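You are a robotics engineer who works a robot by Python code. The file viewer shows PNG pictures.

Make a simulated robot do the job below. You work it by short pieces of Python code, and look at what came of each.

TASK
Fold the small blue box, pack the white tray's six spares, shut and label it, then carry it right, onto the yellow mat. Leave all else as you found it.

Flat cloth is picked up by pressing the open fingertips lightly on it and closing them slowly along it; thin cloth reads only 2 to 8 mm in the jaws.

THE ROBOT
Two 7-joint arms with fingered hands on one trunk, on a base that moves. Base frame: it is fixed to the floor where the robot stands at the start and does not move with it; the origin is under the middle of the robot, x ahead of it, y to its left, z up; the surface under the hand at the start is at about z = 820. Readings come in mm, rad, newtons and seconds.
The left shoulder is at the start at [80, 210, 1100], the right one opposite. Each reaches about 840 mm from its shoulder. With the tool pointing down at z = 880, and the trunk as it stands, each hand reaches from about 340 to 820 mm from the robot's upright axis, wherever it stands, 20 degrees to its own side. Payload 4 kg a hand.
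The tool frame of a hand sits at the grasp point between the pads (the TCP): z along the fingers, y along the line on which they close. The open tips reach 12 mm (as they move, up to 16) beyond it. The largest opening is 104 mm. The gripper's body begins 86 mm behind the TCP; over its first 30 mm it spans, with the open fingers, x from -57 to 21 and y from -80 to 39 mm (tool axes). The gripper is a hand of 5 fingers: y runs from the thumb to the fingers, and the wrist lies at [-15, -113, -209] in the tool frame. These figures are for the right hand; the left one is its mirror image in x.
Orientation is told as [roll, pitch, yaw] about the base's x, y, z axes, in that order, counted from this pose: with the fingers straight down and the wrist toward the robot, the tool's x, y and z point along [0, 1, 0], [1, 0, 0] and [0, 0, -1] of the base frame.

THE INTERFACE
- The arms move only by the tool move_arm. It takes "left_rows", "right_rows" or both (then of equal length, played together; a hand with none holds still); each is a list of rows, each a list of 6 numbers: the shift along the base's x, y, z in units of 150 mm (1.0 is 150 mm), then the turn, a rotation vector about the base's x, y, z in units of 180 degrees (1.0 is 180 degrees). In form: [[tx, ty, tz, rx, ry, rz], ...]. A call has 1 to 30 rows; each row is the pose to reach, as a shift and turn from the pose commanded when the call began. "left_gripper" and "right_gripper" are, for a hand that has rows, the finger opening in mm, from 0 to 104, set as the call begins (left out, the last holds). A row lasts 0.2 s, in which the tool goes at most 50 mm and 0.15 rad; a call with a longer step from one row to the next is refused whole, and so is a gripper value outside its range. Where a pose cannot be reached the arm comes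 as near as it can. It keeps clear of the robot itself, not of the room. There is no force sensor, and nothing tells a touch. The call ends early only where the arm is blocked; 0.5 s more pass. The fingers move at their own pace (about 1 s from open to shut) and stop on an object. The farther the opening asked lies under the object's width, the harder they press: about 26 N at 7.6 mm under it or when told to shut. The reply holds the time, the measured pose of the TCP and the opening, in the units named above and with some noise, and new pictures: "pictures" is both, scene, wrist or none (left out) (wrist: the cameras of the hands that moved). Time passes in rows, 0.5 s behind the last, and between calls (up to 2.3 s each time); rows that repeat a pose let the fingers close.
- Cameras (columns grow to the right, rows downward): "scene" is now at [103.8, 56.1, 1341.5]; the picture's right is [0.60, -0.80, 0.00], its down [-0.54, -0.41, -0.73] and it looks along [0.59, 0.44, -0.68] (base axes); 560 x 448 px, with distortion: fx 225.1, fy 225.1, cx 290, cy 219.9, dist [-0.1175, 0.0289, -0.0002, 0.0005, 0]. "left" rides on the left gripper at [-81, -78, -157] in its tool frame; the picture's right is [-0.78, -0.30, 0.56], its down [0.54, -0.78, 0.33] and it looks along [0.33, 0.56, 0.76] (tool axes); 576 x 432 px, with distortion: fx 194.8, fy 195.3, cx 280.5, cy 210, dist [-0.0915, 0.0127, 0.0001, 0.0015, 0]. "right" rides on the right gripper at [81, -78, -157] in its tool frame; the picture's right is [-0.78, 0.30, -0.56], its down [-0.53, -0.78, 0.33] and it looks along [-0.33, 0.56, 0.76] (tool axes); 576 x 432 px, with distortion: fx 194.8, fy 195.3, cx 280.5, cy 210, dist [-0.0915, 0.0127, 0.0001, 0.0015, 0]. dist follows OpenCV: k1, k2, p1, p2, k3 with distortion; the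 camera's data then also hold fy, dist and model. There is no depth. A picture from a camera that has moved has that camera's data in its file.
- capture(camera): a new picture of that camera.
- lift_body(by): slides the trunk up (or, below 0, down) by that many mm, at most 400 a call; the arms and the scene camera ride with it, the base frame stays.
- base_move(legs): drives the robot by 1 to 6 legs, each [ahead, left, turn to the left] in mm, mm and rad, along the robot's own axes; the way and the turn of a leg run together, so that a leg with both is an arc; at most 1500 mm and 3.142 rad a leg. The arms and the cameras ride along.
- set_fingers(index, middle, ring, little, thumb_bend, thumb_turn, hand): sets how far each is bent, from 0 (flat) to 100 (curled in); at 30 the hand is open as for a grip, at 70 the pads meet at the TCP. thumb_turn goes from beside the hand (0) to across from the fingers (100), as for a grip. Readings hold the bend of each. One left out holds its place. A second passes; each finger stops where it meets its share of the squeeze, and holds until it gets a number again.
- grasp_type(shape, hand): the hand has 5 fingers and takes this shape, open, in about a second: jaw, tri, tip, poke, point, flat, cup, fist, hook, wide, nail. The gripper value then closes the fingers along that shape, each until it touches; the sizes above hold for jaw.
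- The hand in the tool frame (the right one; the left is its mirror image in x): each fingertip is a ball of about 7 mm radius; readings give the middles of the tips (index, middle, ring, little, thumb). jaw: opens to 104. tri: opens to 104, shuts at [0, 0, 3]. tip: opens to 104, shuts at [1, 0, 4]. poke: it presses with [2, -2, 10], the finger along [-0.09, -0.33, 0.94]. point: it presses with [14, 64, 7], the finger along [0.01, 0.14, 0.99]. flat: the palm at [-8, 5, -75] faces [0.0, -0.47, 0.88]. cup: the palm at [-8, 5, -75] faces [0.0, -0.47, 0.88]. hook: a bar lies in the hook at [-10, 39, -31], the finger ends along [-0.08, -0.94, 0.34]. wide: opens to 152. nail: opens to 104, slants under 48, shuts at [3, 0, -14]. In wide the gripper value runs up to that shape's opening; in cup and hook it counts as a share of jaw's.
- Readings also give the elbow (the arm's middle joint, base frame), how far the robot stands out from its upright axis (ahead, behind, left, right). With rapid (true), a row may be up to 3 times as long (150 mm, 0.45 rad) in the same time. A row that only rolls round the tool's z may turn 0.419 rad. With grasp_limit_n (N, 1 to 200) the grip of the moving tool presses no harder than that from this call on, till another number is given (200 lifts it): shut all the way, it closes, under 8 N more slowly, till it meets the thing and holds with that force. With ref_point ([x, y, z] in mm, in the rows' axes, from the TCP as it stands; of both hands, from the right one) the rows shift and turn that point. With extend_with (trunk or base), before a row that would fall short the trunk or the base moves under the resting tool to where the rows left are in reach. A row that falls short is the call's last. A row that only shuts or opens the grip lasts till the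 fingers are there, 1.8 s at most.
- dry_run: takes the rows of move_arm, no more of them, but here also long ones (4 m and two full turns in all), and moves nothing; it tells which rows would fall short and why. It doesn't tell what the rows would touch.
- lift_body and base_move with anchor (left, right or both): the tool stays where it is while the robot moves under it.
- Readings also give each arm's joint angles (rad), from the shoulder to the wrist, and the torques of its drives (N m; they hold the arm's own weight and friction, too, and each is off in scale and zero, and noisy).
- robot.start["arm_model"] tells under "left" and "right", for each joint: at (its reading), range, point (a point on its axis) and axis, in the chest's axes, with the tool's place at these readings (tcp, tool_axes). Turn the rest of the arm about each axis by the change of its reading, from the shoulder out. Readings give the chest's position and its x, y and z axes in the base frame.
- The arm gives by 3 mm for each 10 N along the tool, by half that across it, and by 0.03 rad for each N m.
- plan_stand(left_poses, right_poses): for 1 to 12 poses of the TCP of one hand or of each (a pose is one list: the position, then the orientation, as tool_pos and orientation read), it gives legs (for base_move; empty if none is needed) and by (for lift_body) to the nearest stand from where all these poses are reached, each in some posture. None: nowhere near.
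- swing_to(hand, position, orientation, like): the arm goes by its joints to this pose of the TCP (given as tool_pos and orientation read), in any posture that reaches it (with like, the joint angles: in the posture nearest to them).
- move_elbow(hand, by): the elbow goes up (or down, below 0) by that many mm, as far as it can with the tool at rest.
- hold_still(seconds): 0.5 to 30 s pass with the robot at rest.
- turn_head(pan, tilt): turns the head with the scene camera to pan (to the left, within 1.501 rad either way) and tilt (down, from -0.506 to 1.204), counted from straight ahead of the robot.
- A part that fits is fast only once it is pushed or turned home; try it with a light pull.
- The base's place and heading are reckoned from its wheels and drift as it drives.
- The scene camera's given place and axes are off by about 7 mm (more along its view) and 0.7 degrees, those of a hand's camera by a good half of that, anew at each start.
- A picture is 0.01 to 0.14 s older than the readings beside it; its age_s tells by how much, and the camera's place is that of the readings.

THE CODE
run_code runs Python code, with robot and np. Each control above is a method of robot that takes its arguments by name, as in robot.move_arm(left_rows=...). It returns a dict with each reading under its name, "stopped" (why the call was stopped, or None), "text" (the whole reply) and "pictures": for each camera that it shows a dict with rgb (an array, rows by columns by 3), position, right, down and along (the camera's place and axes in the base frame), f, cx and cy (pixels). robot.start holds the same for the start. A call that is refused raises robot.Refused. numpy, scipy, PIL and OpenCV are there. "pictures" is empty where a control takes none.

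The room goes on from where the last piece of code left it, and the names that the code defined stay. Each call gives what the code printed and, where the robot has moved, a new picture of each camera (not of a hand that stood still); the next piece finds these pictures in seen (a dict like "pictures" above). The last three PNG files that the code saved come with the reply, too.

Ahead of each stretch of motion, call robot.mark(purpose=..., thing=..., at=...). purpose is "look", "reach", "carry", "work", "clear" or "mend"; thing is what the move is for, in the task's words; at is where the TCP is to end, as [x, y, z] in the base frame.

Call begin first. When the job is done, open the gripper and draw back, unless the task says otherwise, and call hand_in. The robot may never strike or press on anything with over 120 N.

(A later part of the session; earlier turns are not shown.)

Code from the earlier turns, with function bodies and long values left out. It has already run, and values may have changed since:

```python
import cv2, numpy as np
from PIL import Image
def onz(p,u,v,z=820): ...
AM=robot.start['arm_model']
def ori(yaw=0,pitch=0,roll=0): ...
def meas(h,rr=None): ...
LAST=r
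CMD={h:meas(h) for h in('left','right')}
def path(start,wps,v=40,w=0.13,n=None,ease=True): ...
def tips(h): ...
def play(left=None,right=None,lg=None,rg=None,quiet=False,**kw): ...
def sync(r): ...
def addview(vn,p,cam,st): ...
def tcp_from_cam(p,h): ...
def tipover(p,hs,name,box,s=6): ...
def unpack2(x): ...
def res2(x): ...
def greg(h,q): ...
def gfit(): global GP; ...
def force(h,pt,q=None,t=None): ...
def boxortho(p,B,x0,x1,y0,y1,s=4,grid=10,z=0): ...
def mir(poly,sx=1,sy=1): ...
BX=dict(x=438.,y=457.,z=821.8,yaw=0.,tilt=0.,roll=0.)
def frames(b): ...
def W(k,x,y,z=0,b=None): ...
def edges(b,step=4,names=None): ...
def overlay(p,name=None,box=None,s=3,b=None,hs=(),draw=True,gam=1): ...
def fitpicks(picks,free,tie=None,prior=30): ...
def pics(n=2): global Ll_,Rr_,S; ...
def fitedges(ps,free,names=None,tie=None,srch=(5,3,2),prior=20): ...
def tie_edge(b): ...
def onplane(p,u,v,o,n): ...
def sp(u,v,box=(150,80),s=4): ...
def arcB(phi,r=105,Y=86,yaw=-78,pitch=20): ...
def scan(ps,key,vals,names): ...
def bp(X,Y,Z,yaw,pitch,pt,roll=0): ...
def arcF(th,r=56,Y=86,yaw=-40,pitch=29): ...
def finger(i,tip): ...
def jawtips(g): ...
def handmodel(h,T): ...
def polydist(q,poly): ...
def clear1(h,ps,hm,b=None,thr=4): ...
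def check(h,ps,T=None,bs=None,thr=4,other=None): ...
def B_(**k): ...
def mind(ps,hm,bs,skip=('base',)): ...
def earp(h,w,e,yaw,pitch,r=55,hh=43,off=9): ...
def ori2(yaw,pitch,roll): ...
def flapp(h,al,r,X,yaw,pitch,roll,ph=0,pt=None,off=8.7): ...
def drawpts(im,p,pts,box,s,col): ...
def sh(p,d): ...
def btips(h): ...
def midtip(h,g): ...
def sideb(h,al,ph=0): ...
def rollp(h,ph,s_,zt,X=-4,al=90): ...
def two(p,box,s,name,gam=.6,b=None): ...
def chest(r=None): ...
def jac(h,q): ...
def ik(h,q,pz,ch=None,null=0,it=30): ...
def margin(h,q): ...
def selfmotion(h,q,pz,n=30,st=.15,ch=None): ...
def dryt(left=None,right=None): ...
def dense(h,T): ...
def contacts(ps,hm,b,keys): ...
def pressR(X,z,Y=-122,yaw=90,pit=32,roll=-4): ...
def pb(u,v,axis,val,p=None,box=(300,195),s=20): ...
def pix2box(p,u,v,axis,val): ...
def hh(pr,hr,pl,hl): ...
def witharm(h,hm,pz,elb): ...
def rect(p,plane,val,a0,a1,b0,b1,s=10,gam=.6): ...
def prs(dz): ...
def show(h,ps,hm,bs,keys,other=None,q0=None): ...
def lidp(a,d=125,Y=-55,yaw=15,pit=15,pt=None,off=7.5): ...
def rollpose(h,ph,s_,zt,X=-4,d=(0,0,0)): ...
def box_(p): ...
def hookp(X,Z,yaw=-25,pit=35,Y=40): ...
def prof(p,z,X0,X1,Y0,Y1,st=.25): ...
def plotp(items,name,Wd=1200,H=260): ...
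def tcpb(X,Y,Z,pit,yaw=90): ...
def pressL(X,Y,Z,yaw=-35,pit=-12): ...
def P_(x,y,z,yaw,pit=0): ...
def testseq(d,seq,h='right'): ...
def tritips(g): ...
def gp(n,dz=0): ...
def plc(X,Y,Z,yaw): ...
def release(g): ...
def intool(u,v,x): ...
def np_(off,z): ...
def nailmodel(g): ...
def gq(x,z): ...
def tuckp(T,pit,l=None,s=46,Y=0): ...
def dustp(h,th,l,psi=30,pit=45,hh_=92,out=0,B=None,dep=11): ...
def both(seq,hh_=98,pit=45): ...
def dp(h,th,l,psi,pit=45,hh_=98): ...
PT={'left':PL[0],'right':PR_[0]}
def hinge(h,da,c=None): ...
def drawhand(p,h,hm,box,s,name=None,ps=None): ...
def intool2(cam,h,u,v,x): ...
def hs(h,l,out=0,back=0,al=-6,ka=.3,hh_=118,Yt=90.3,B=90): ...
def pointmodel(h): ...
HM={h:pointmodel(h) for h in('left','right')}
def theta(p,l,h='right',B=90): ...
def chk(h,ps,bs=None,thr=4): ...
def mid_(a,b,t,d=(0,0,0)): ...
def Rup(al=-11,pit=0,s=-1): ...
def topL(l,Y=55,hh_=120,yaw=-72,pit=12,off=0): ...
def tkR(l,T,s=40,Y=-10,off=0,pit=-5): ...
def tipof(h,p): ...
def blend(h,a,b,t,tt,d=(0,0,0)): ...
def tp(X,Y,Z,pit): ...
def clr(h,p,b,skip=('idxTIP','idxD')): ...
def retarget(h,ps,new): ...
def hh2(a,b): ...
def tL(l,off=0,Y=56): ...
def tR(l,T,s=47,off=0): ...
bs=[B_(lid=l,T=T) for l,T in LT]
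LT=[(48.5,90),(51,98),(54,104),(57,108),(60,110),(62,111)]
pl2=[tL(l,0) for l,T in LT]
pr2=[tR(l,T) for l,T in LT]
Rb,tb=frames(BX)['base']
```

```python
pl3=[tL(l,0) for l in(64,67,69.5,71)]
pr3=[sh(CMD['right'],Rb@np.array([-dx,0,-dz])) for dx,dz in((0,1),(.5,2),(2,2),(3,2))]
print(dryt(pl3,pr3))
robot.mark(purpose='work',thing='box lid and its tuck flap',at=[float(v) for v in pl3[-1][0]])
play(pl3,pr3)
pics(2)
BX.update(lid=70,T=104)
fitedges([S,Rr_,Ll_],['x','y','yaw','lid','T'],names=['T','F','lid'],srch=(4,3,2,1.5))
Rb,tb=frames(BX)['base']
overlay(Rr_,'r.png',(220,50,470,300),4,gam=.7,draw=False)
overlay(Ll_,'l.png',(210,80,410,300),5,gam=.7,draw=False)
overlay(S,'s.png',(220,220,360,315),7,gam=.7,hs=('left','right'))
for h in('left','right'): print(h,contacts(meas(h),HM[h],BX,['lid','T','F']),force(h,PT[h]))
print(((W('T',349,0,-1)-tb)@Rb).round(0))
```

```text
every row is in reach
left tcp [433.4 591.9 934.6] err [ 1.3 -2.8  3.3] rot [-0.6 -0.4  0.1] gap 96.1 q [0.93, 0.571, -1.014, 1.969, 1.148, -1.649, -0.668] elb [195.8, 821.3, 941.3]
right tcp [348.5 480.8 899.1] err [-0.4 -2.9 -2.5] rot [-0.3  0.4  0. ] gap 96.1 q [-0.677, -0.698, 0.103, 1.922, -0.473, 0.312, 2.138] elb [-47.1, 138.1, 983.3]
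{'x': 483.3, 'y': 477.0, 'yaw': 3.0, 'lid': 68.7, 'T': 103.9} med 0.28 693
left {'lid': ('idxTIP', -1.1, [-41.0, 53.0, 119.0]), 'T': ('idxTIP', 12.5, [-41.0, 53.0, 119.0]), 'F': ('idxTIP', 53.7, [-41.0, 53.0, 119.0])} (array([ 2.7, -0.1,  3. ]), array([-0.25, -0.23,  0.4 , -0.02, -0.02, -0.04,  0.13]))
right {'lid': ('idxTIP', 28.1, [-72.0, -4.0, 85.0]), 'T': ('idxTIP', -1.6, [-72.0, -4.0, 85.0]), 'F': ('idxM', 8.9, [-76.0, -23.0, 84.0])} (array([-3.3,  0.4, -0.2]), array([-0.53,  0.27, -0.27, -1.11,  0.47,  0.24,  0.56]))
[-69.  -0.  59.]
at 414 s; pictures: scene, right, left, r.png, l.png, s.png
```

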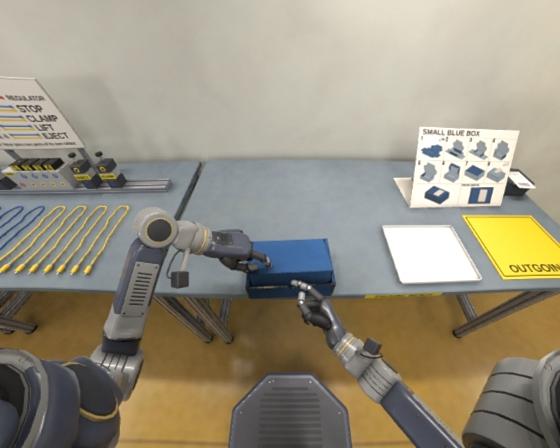

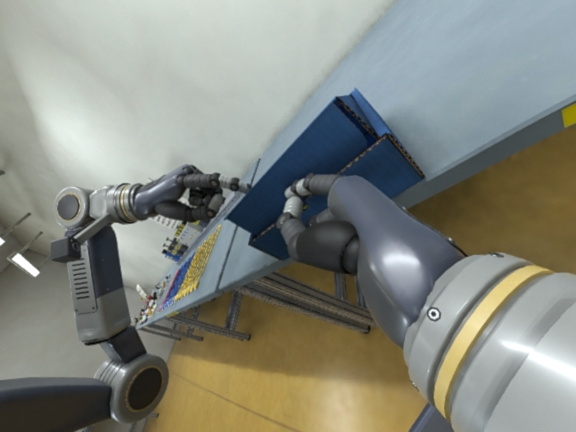

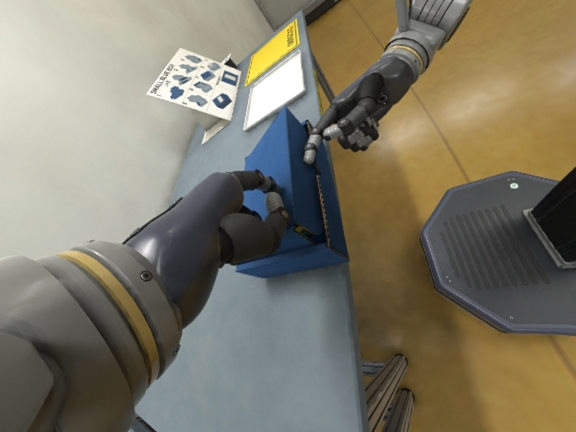

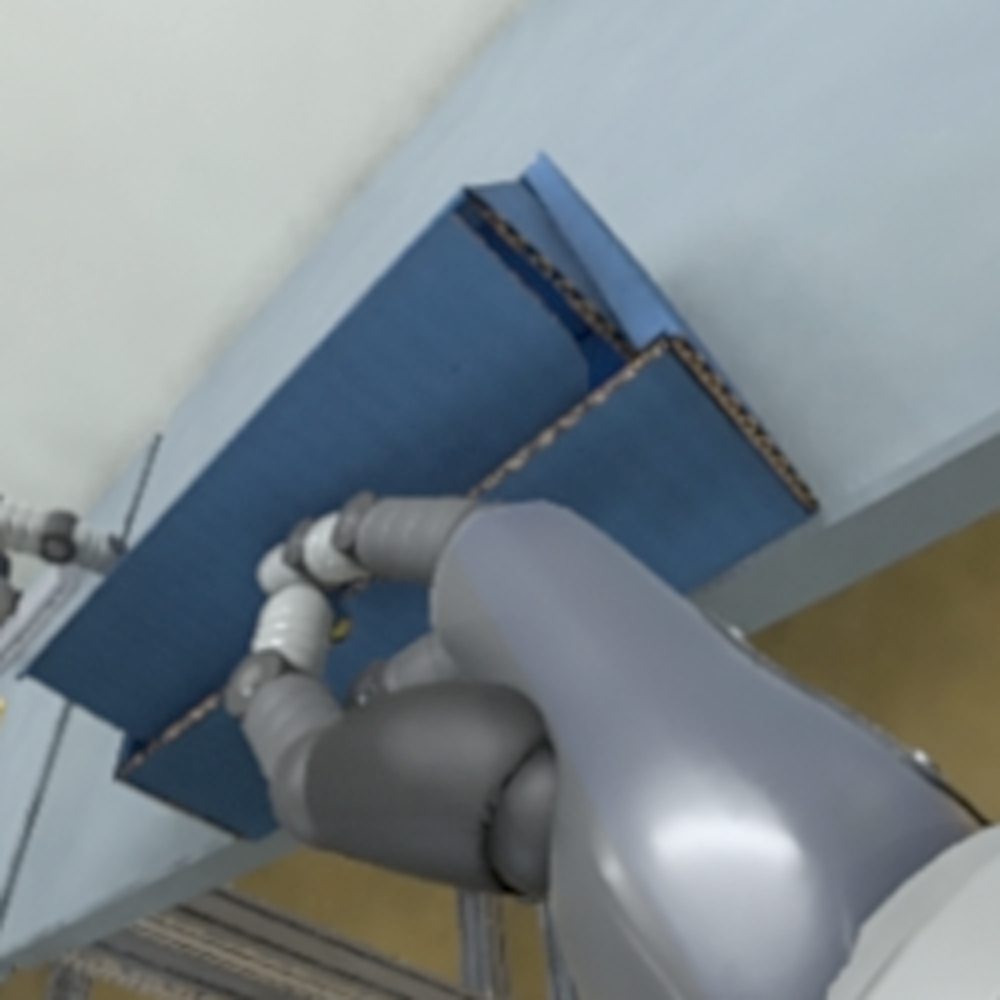

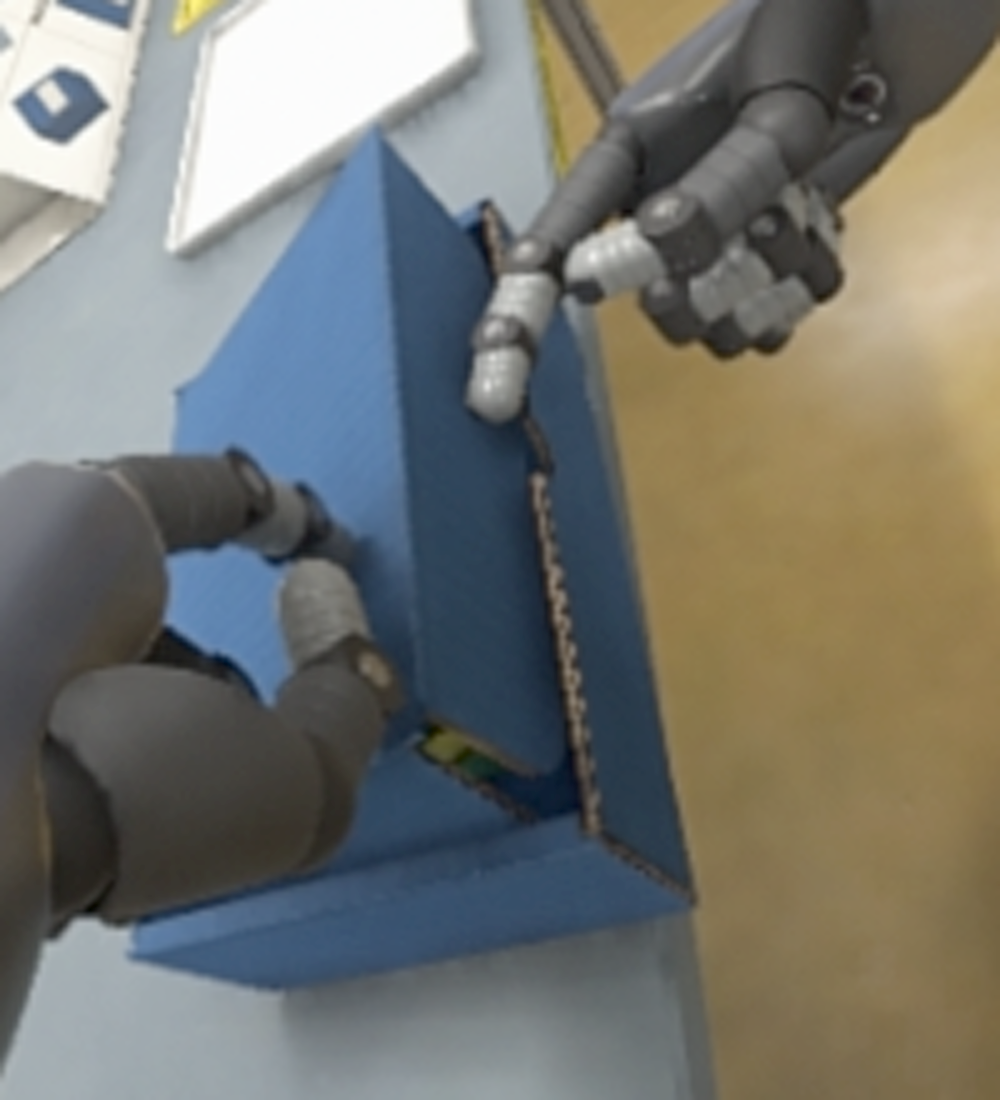

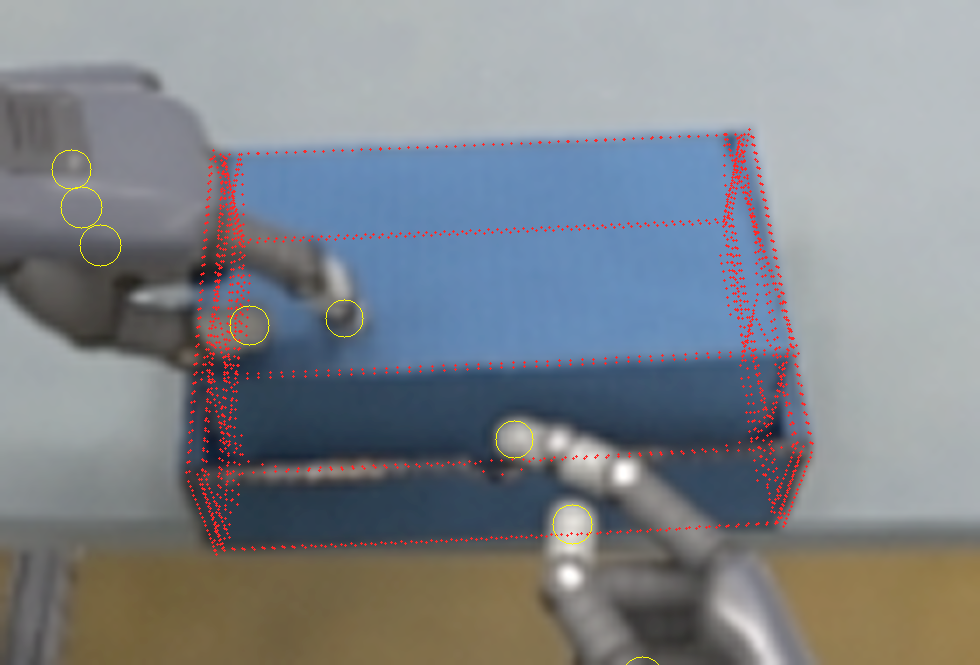

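```python
ls=[73.5,76,79,82,85,87.5,89.5,91,91.5,91.5]
pl4=[tL(l,-1,Y=56-24*min(1,i/7)) for i,l in enumerate(ls)]
a=CMD['right']
RT=(np.array([400.,270,1000]),ori(5,62))
w1=sh(a,Rb@np.array([-25,-8,4]))
w2=mid_(a,RT,.45,(-45,0,0))
pr4=path(a,[w1,w2,RT],v=35,w=.125)
print(len(pr4)); chk('right',pr4,thr=8)
print(dryt(pl4,pr4))
for p,l in zip(pl4,ls): print(clr('left',p,B_(lid=l,T=90+(90-l)*.7)),end=' ')
print({k:v for k,v in LAST.items() if k not in('pictures','text')})
```

```text
18
every row is in reach
(17.0, 'lid', 'idxM') (17.2, 'lid', 'idxM') (17.4, 'lid', 'idxM') (17.5, 'lid', 'idxM') (17.6, 'lid', 'idxM') (17.6, 'lid', 'idxM') (17.6, 'lid', 'idxM') (17.6, 'lid', 'idxM') (17.6, 'lid', 'idxM') (17.6, 'lid', 'idxM') def ik(h,q,pz,ch=None,null=0,it=30):
    c,Rc=ch or chest(); tp=Rc.T@(pz[0]-c); tR=Rc.T@pz[1]; q=np.array(q,float)
    for i in range(it):
        J,p,R,pts=jac(h,q); e=np.r_[(tp-p)/300,Rot.from_matrix(tR@R.T).as_rotvec()]
        if np.linalg.norm(e)<1e-4: break
        d=J.T@np.linalg.solve(J@J.T+1e-4*np.eye(6),e); q+=d*min(1,.4/np.abs(d).max())
    return q,np.linalg.norm(e)

{'stopped': None, 'time_s': 413.9, 'left_tool_pos': [433.4, 591.9, 934.6], 'left_orientation': [0.003, -0.1, -1.252], 'left_finger_gap': 96.1, 'left_shape': 'point', 'left_bend': [29.0, 100.0, 100.0, 100.0, 99.0, 87.0], 'left_fingertips': [[-12.6, 61.8, -1.1], [9.1, -6.9, -59.0], [24.0, -10.3, -61.9], [36.6, -10.2, -67.2], [-18.4, 30.9, -26.7]], 'left_joint angles': [0.93, 0.571, -1.014, 1.969, 1.148, -1.649, -0.668], 'left_joint torques': [-0.16, 6.13, 0.7, 3.45, 0.6, -0.18, -0.26], 'left_elbow': [195.8, 821.3, 941.3], 'right_tool_pos': [348.5, 480.8, 899.1], 'right_orientation': [1.544, 0.09, -0.188], 'right_finger_gap': 96.1, 'right_shape': 'point', 'right_bend': [29.0, 100.0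, 100.0, 100.0, 99.0, 87.0], 'right_fingertips': [[13.3, 63.1, -0.2], [-10.4, -6.8, -56.9], [-25.5, -9.1, -62.9], [-37.3, -9.2, -66.7], [17.7, 30.9, -26.1]], 'right_joint angles': [-0.677, -0.698, 0.103, 1.922, -0.473, 0.312, 2.138], 'right_joint torques': [1.31, -0.72, 1.22, 8.45, 0.49, 1.19, -0.03], 'right_elbow': [-47.1, 138.1, 983.3], "left joints allow a turn about the tool's z of": [2.967, -1.571], "right joints allow a turn about the tool's z of": [2.793, -2.443], 'trunk travel left (down, up)': [-575.0, 265.0], 'robot x, y, heading': [37.9, 477.9, 0.007], 'stands out': [461.0, 270.0, 411.0, 408.0], 'chest position': [39.4, 476.9, 1199.8], 'chest axes': [[1.0, 0.0048, -0.0007], [-0.0048, 1.0, -0.0002], [0.0007, 0.0002, 1.0]], 'head pan, tilt': [0.002, 0.852]}
at 414 s; pictures: scene
```

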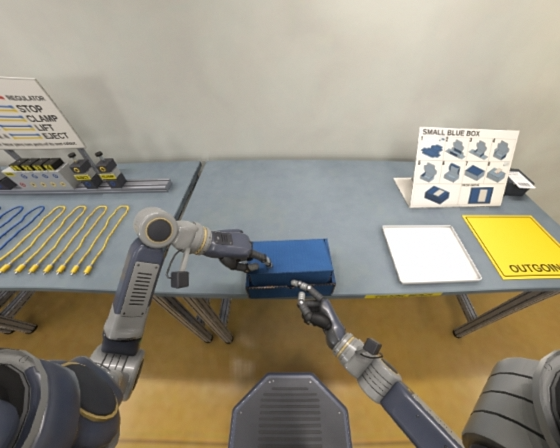

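```python
RT=(np.array([520.,240,1000]),ori(3,62))
w1=sh(a,Rb@np.array([-22,-10,6]))
w2=mid_(a,RT,.4,(-70,-10,15))
pr4=path(a,[w1,w2,RT],v=40,w=.135)
print(len(pr4)); bs=[B_(lid=l,T=90+(90-l)*.7) for l in ls]; bs+= [bs[-1]]*20
chk('right',pr4,bs,thr=8)
q=LAST['right_joint angles']
for p in pr4: q,e=ik('right',q,p)
print(q.round(2),margin('right',q).round(2),AM['right']['range'])
print(dryt(pl4,pr4))
```

```text
16
[-0.51 -0.44  0.58  2.09 -1.11  0.04  1.36] [1.36 0.71 1.98 0.47 1.75 1.96 1.65] [[-1.8675, 1.8675], [-1.15192, 2.16421], [-2.56563, 2.56563], [0.03491, 2.56563], [-2.86234, 2.86234], [-2.00713, 2.00713], [-3.00197, 3.00197]]
every row is in reach
at 414 s; pictures: scene
```

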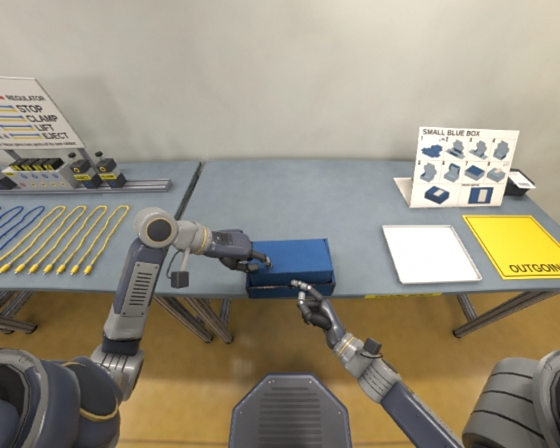

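```python
ls=[71.5,72.5,74,76,78,80,82,84,86,87.5,89,90,90.7,91.2,91.5,91.5]
pl4=[tL(l,-1,Y=56-24*min(1,i/11)) for i,l in enumerate(ls)]
robot.mark(purpose='work',thing='box lid (press shut)',at=[float(v) for v in pl4[-1][0]])
play(pl4,pr4)
pics(2)
BX.update(lid=89,T=91)
fitedges([S,Rr_,Ll_],['x','y','yaw','lid'],names=['F','lid','oL','oR'],srch=(3,2,1.5))
Rb,tb=frames(BX)['base']
overlay(Rr_,'r.png',None,2,gam=.7,draw=False)
overlay(Ll_,'l.png',(190,80,410,330),4,gam=.7,draw=False)
overlay(S,'s.png',(220,220,360,315),7,gam=.7,hs=('left','right'))
print(contacts(meas('left'),HM['left'],BX,['lid']),force('left',PT['left']))
```

```text
left tcp [426.4 570.5 889. ] err [1.2 0.  1.9] rot [-0.2 -0.1  0. ] gap 0.0 q [0.976, 0.41, -1.122, 1.95, 0.995, -1.588, -0.763] elb [164.2, 790.7, 920.1]
right tcp [518.3 239.6 999.7] err [-1.7 -0.4 -0.3] rot [-0.1  0.1  0.1] gap 0.1 q [-0.501, -0.449, 0.59, 2.096, -1.054, 0.058, 1.307] elb [-17.6, 207.1, 935.3]
{'x': 482.8, 'y': 476.7, 'yaw': 2.4, 'lid': 90.0} med 0.28 621
{'lid': ('idxTIP', -1.8, [-49.0, 32.0, 73.0])} (array([ 0.7, -0.2,  1.3]), array([ 0.2 , -0.46,  0.17,  0.  , -0.01, -0.02,  0.09]))
at 418 s; pictures: scene, right, left, r.png, l.png, s.png
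```

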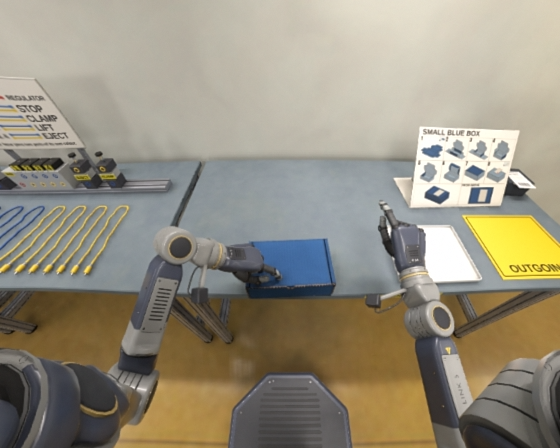

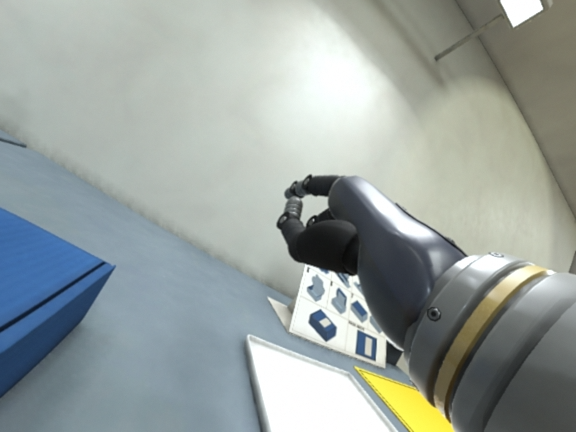

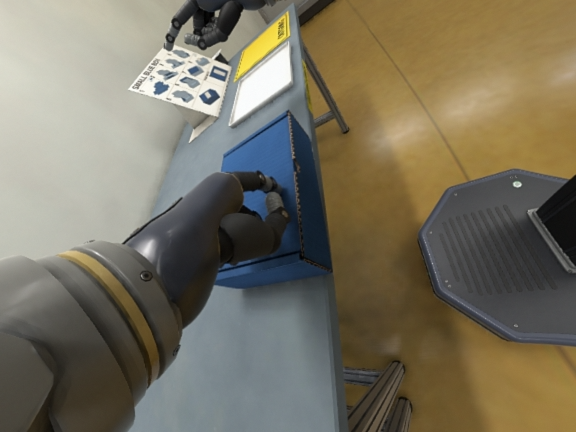

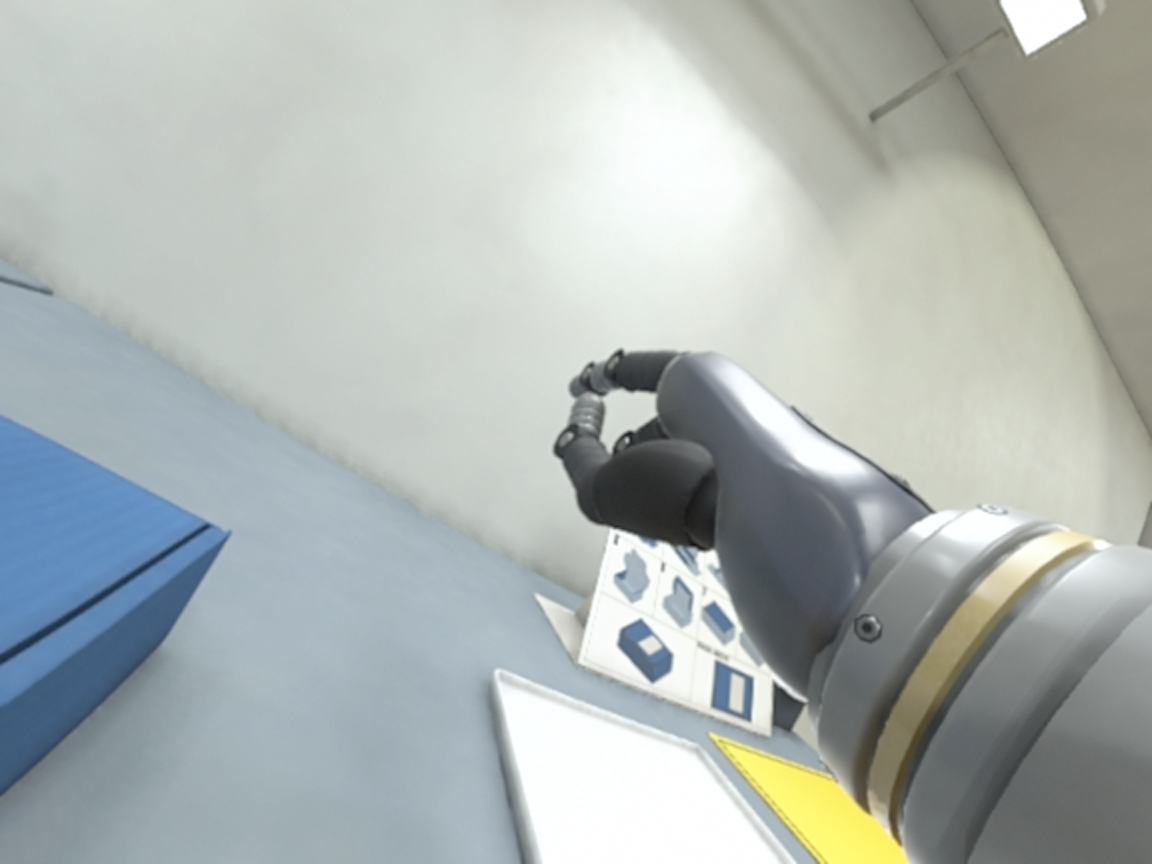

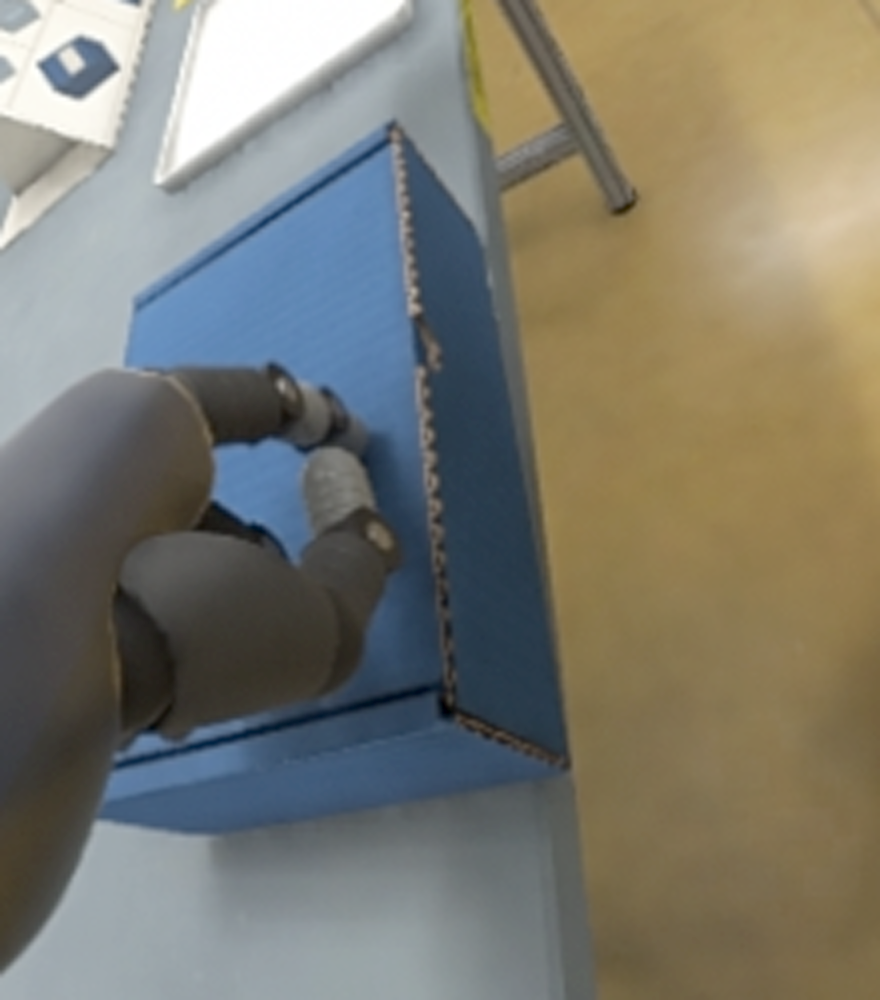

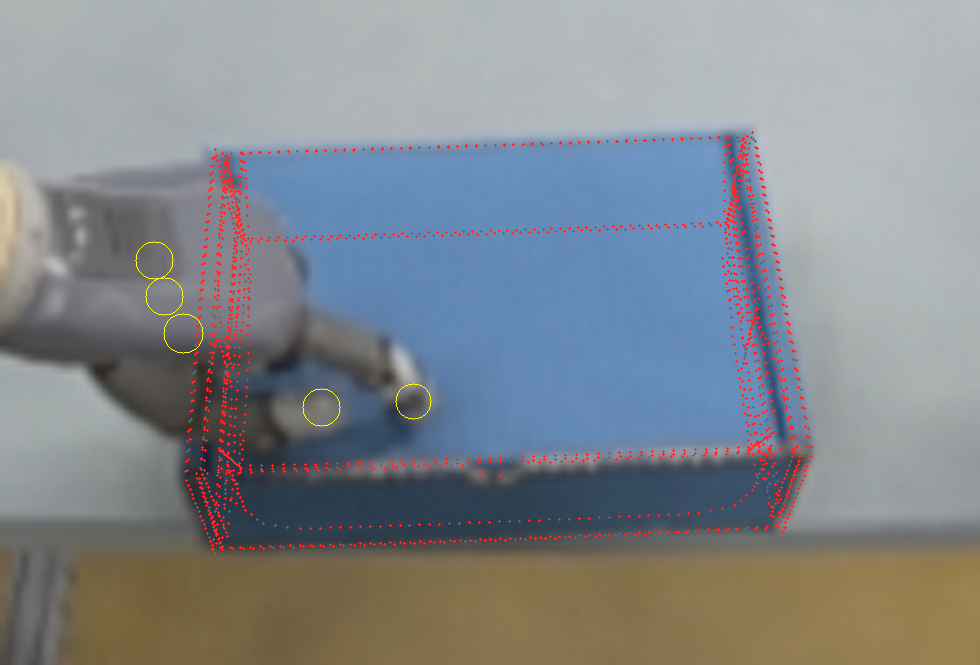

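```python
a=CMD['left']; LH=sh(a,[45,45,105])
pl5=path(a,[sh(a,[2,2,18]),LH],v=35)
print(dryt(pl5))
robot.mark(purpose='clear',thing='box lid',at=[float(v) for v in LH[0]])
play(pl5)
pics(2)
fitedges([S,Rr_,Ll_],['x','y','yaw','lid'],names=['F','lid','oL','oR'],srch=(3,2,1.5))
Rb,tb=frames(BX)['base']
overlay(Ll_,'l.png',(190,80,450,330),4,gam=.7,draw=False)
overlay(S,'s.png',(220,220,360,315),7,gam=.7,draw=False)
overlay(S,'s2.png',(390,115,560,230),6,gam=1,draw=False)
```

```text
every row is in reach
left tcp [469.7 611.9 992.9] err [-0.5 -3.6  0.8] rot [-0.1 -0.1  0.2] gap 96.0 q [0.808, 0.829, -0.855, 1.847, 1.325, -1.696, -0.583] elb [253.6, 850.4, 988.6]
{'x': 482.4, 'y': 477.5, 'yaw': 2.9, 'lid': 91.8} med 0.27 705
at 419 s; pictures: scene, left, l.png, s.png, s2.png
```

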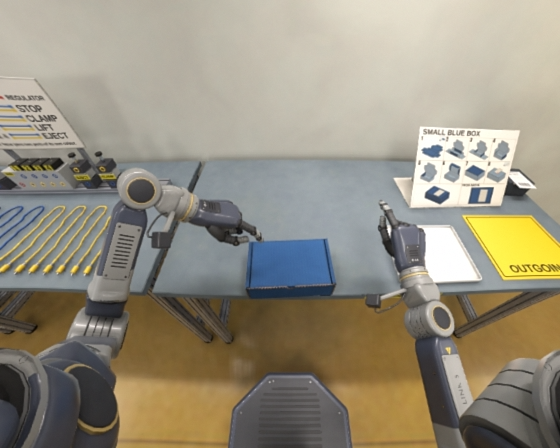

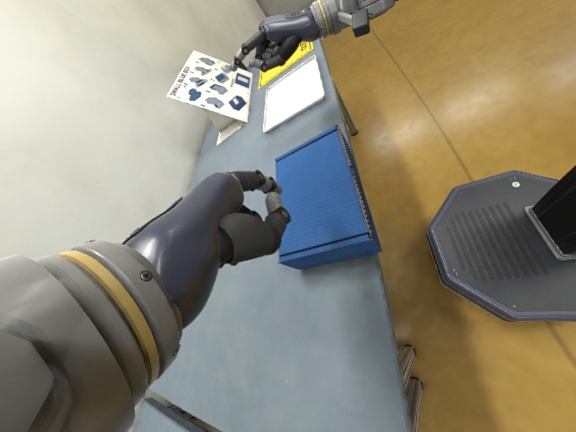

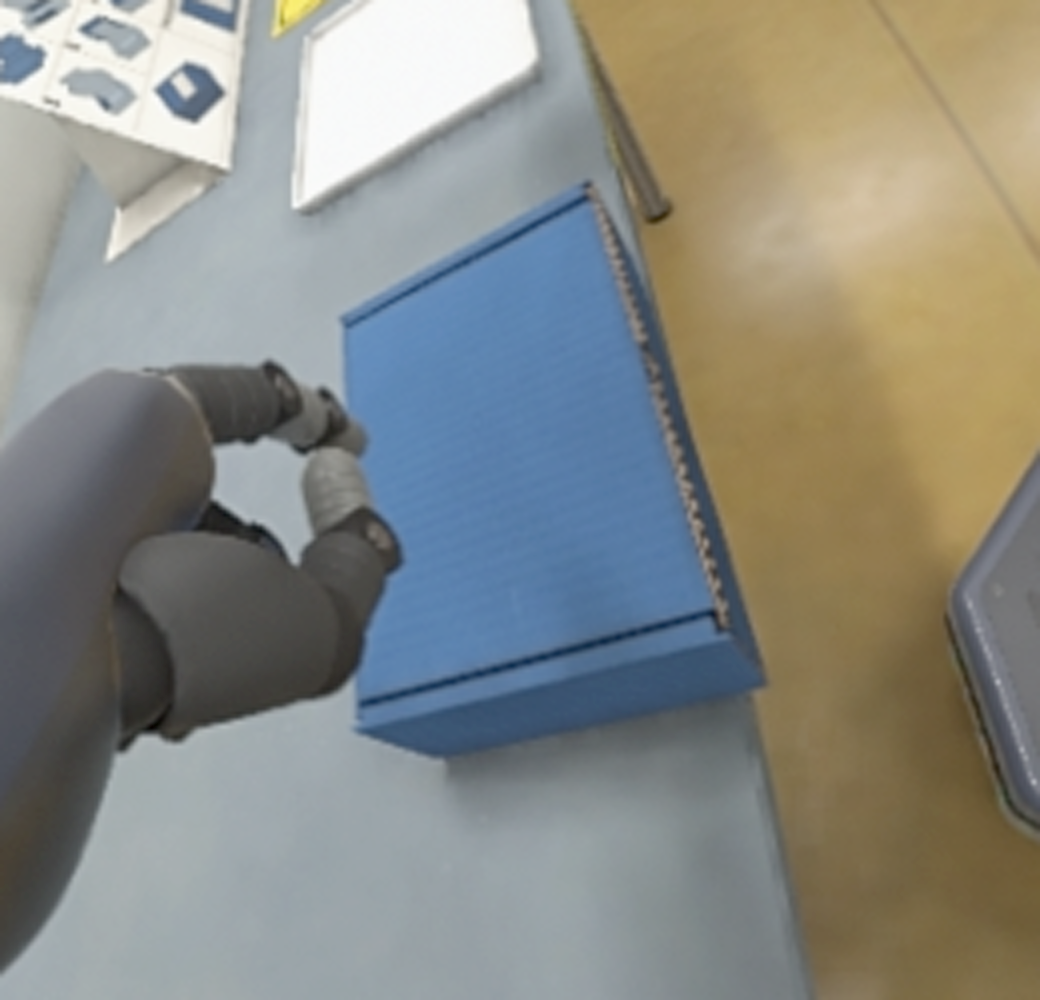

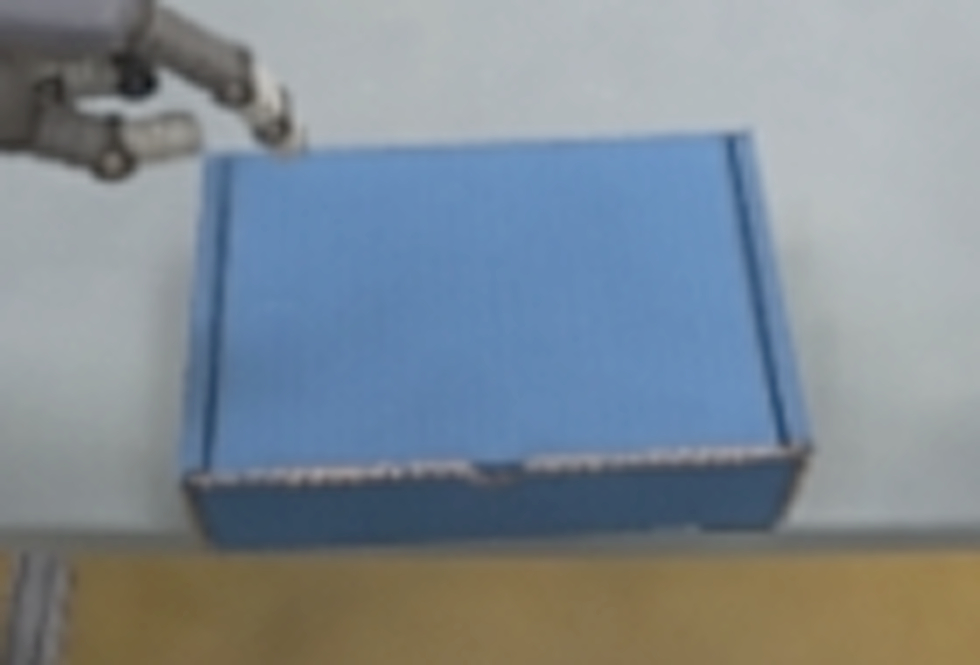

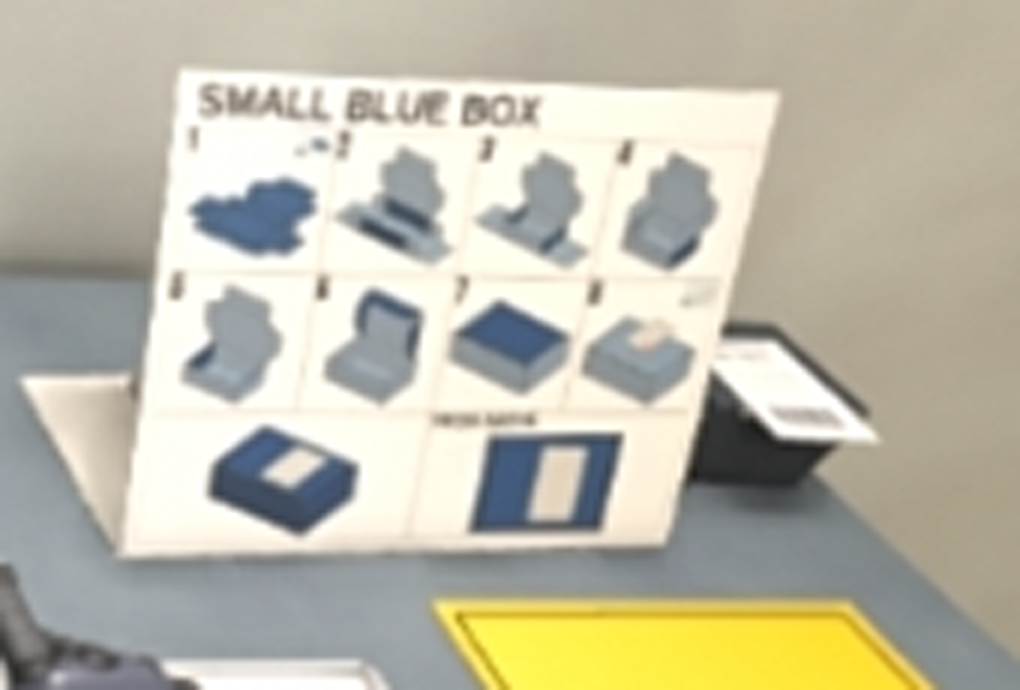

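```python
BX.update(lid=90.5,T=90); BXA=dict(BX)
for nm,uv in dict(fr=(390+878/6,115+440/6),fl=(390+780/6,115+439/6),br=(390+772/6,115+340/6)).items():
    print(nm,[onz(S,uv[0],uv[1],z).round(0) for z in(885,895,905)])
for nm,uv in dict(blk_fr=(390+800/6,115+483/6),blk_fl=(390+692/6,115+483/6)).items(): print(nm,onz(S,uv[0],uv[1],820).round(0))
print('foot',onz(S,457,333,15).round(0),'basefront',onz(S,290,375,250).round(0),onz(S,290,375,150).round(0))
print(np.round(AM['right']['point'],0) if 'point' in AM['right'] else AM['right'].keys())
c,Rc=chest()
for bx,by,dz in((0,-713,0),(50,-713,0),(50,-650,0),(70,-713,0),(0,-713,-80)):
    q=np.array(LAST['right_joint angles']); ch=(c+[bx,by,dz],Rc)
    p0=(RT[0]+[bx,by,dz],RT[1])
    for p in path(p0,[(np.array([845.,-505,895]),ori(0,62))]): q,e=ik('right',q,p,ch)
    print(bx,by,dz,q.round(2),margin('right',q).round(2),round(e,4))
Image.fromarray(cv2.resize(S['rgb'][280:448,200:560],None,fx=3,fy=3)).save('s.png')
```

```text
fr [array([ 824., -574.,  885.]), array([ 812., -555.,  895.]), array([ 800., -536.,  905.])]
fl [array([ 824., -496.,  885.]), array([ 811., -478.,  895.]), array([ 799., -460.,  905.])]
br [array([ 943., -581.,  885.]), array([ 928., -561.,  895.]), array([ 914., -542.,  905.])]
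blk_fr [ 851. -589.  820.]
blk_fl [ 849. -494.  820.]
foot [ 480. -560.   15.] basefront [270. 475. 250.] [280. 475. 150.]
[[  78. -212.   70.]
 [  78. -212.   -0.]
 [ 110. -137.  -38.]
 [ 175.   33. -145.]
 [ 211.   30.  -53.]
 [ 303.   60.  126.]
 [ 345.   61.   70.]]
0 -713 0 [-3.   -0.82  3.21  0.39 -0.37  0.54  0.3 ] [-1.13  0.33 -0.65  0.35  2.49  1.47  2.71] 0.0
50 -713 0 [-2.91 -0.58  3.02  0.78 -0.29  0.39  0.35] [-1.05  0.57 -0.45  0.75  2.57  1.61  2.65] 0.0
50 -650 0 [-2.73 -0.65  2.87  0.68 -0.37  0.47  0.52] [-0.86  0.5  -0.31  0.65  2.49  1.54  2.48] 0.0
70 -713 0 [-0.34  0.71  1.22  0.9  -1.59  0.69  0.85] [1.52 1.45 1.35 0.86 1.27 1.31 2.16] 0.0
0 -713 -80 [-3.09 -0.77  3.39  0.75 -0.96  0.31  0.8 ] [-1.22  0.38 -0.82  0.72  1.9   1.7   2.2 ] 0.0
at 419 s; pictures: s.png
```

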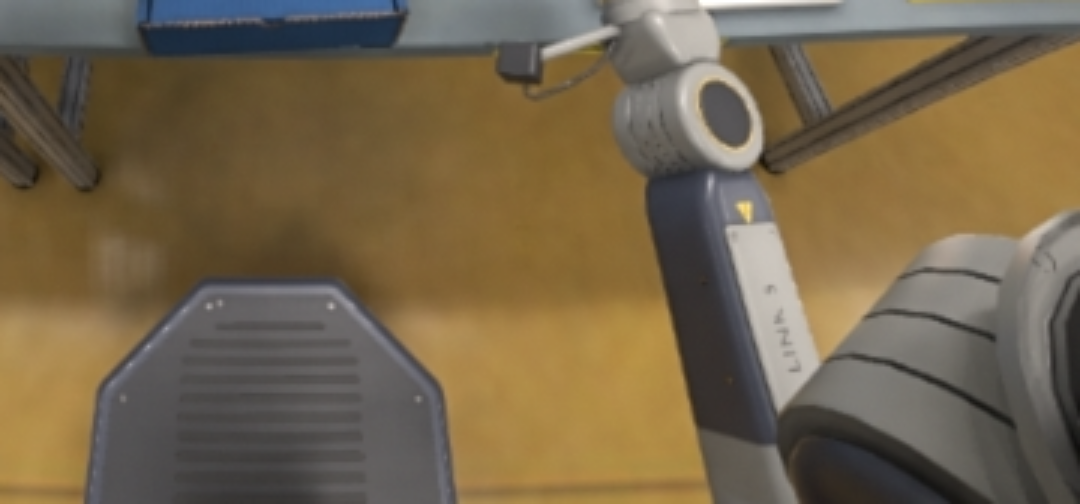

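```python
POS0=list(LAST['robot x, y, heading'])
robot.mark(purpose='reach',thing='label',at=[830,-520,897])
r=sync(robot.base_move(legs=[[72,-715,0]]))
print(r['stopped'],r['robot x, y, heading'],r['chest position'],r['stands out'])
pics(3)
overlay(S,'s.png',(290,110,470,250),6,draw=False)
overlay(Rr_,'r.png',None,2,draw=False)
overlay(Ll_,'l.png',None,2,draw=False)
```

```text
None [108.6, -251.1, 0.002] [114.4, -253.1, 1199.5] [519.0, 270.0, 444.0, 328.0]
at 423 s; pictures: scene, right, left, s.png, r.png, l.png
```

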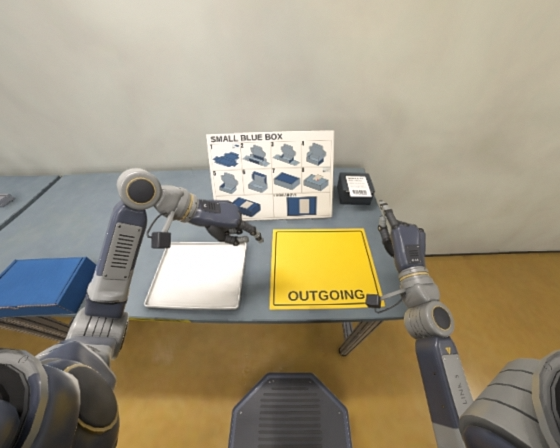

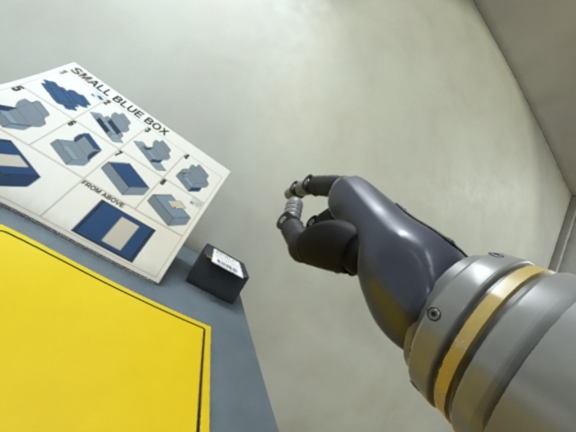

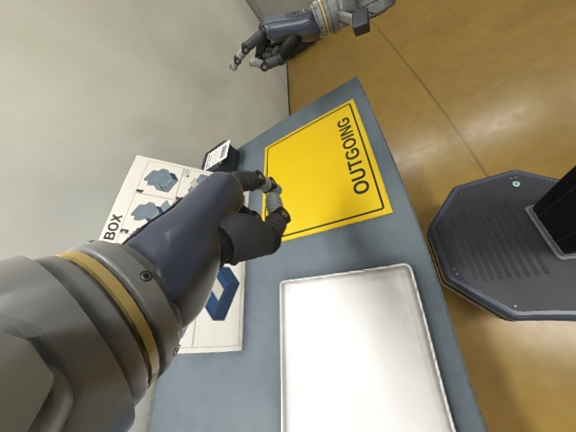

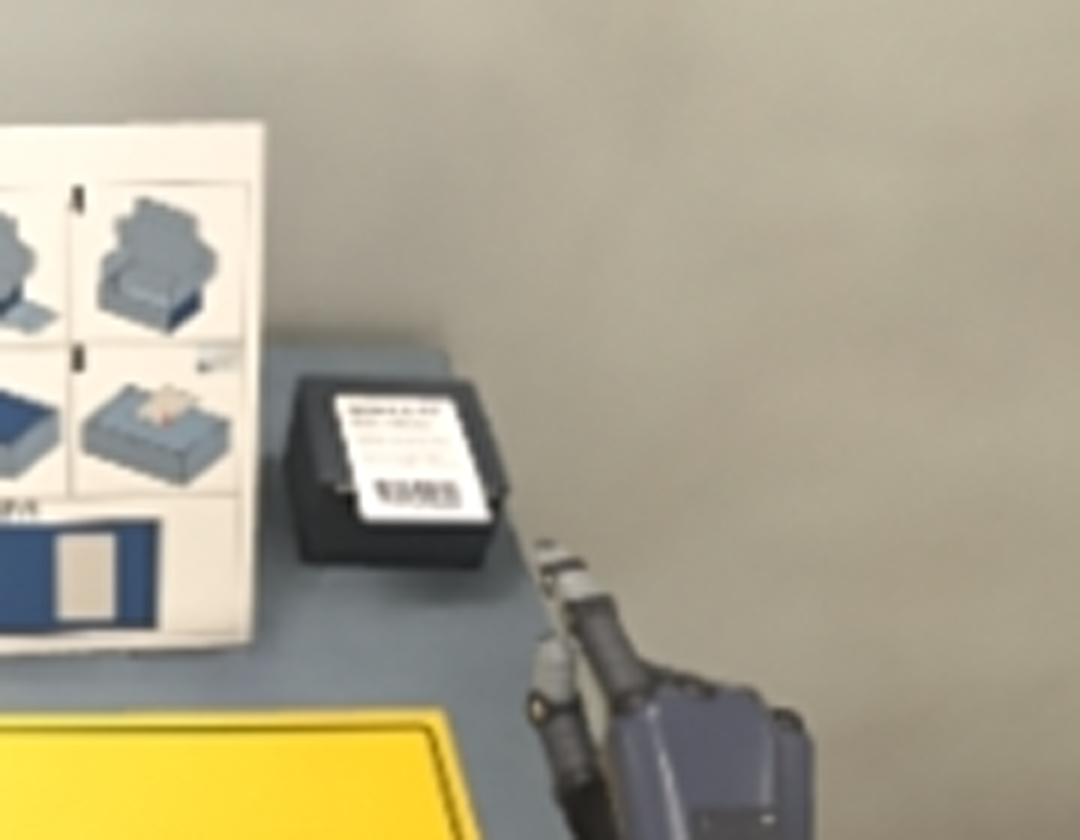

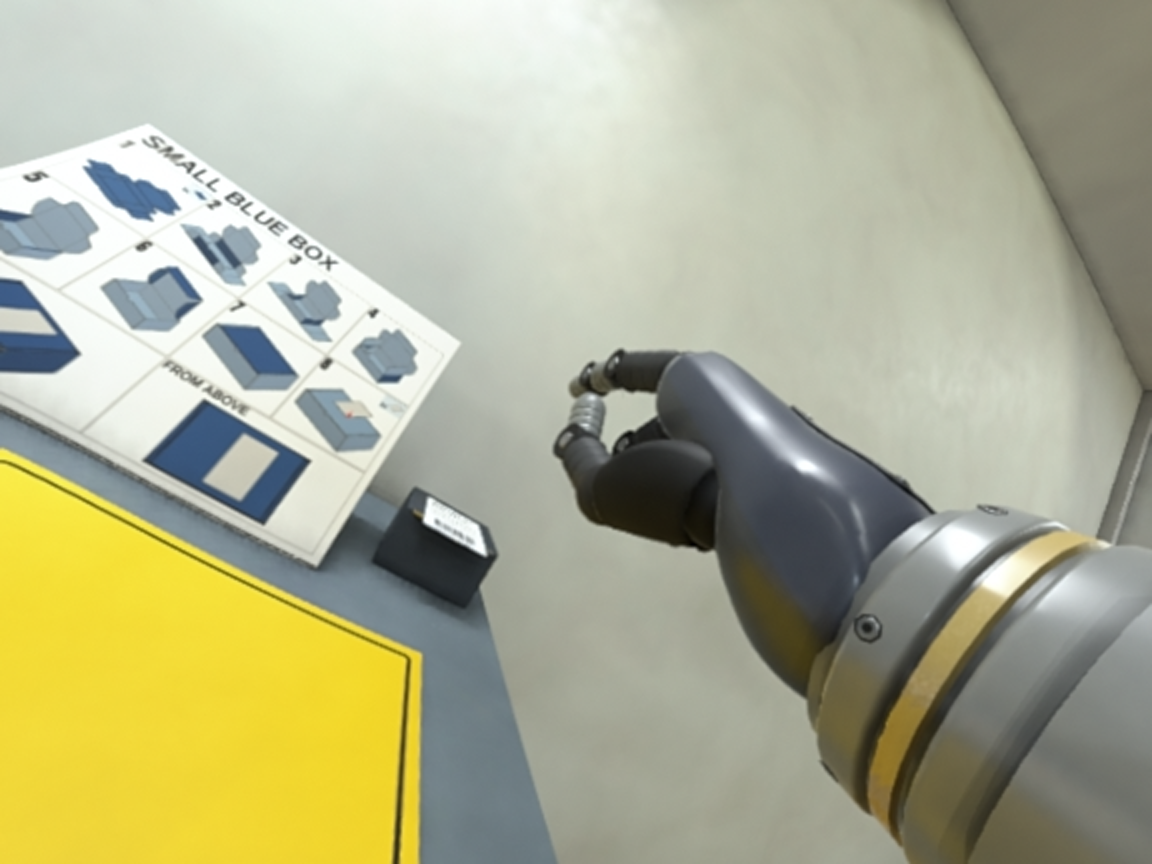

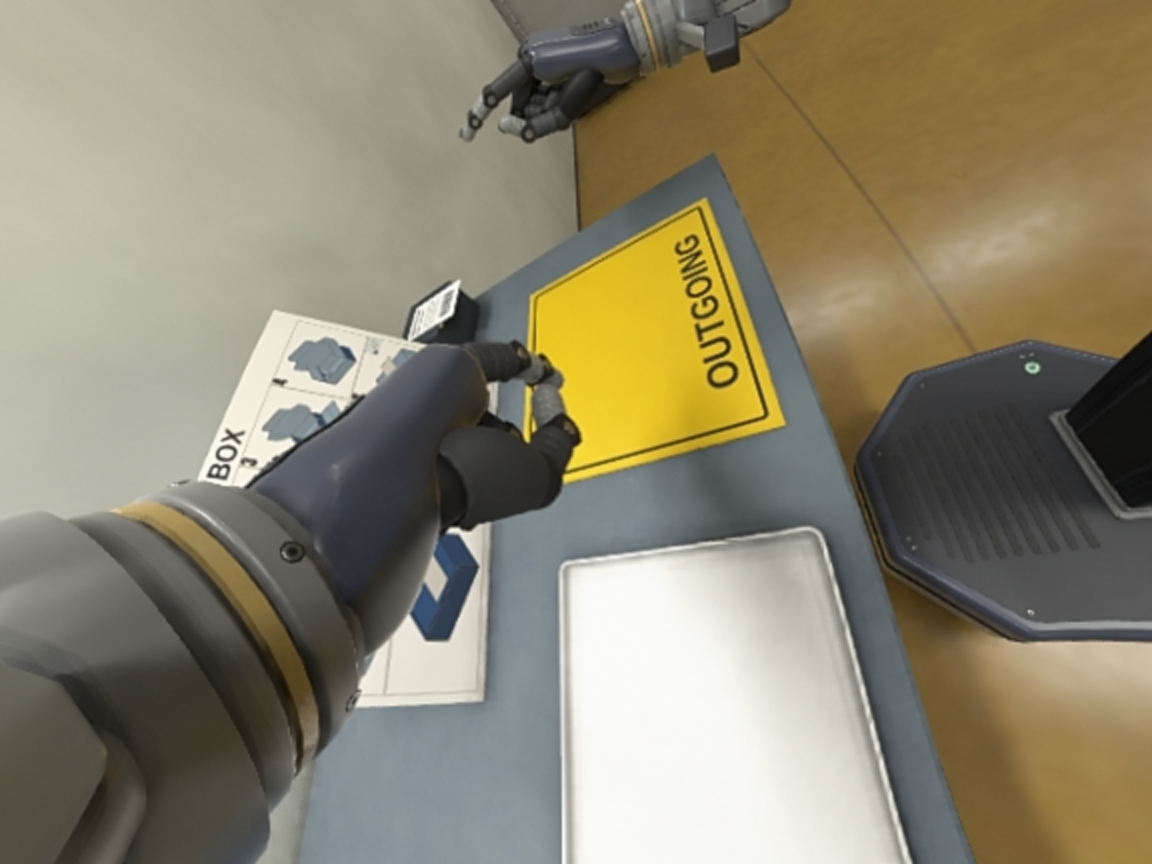

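```python
pics(4)
def crop(p,box,s,gam=1): return overlay(p,None,box,s,draw=False,gam=gam)
im=np.concatenate([crop(S,(330,165,385,215),10),crop(Rr_,(180,235,255,305),10)[:500,:]],1)
a=crop(S,(330,165,385,215),12); b=crop(Rr_,(185,238,255,288),12); c=crop(Ll_,(195,130,245,180),12)
Image.fromarray(np.concatenate([a,c],1)).save('a.png'); Image.fromarray(crop(Rr_,(180,235,255,305),12,.7)).save('b.png')
Image.fromarray(crop(Rr_,(60,160,215,275),7)).save('c.png')
```

```text
at 423 s; pictures: a.png, b.png, c.png
```

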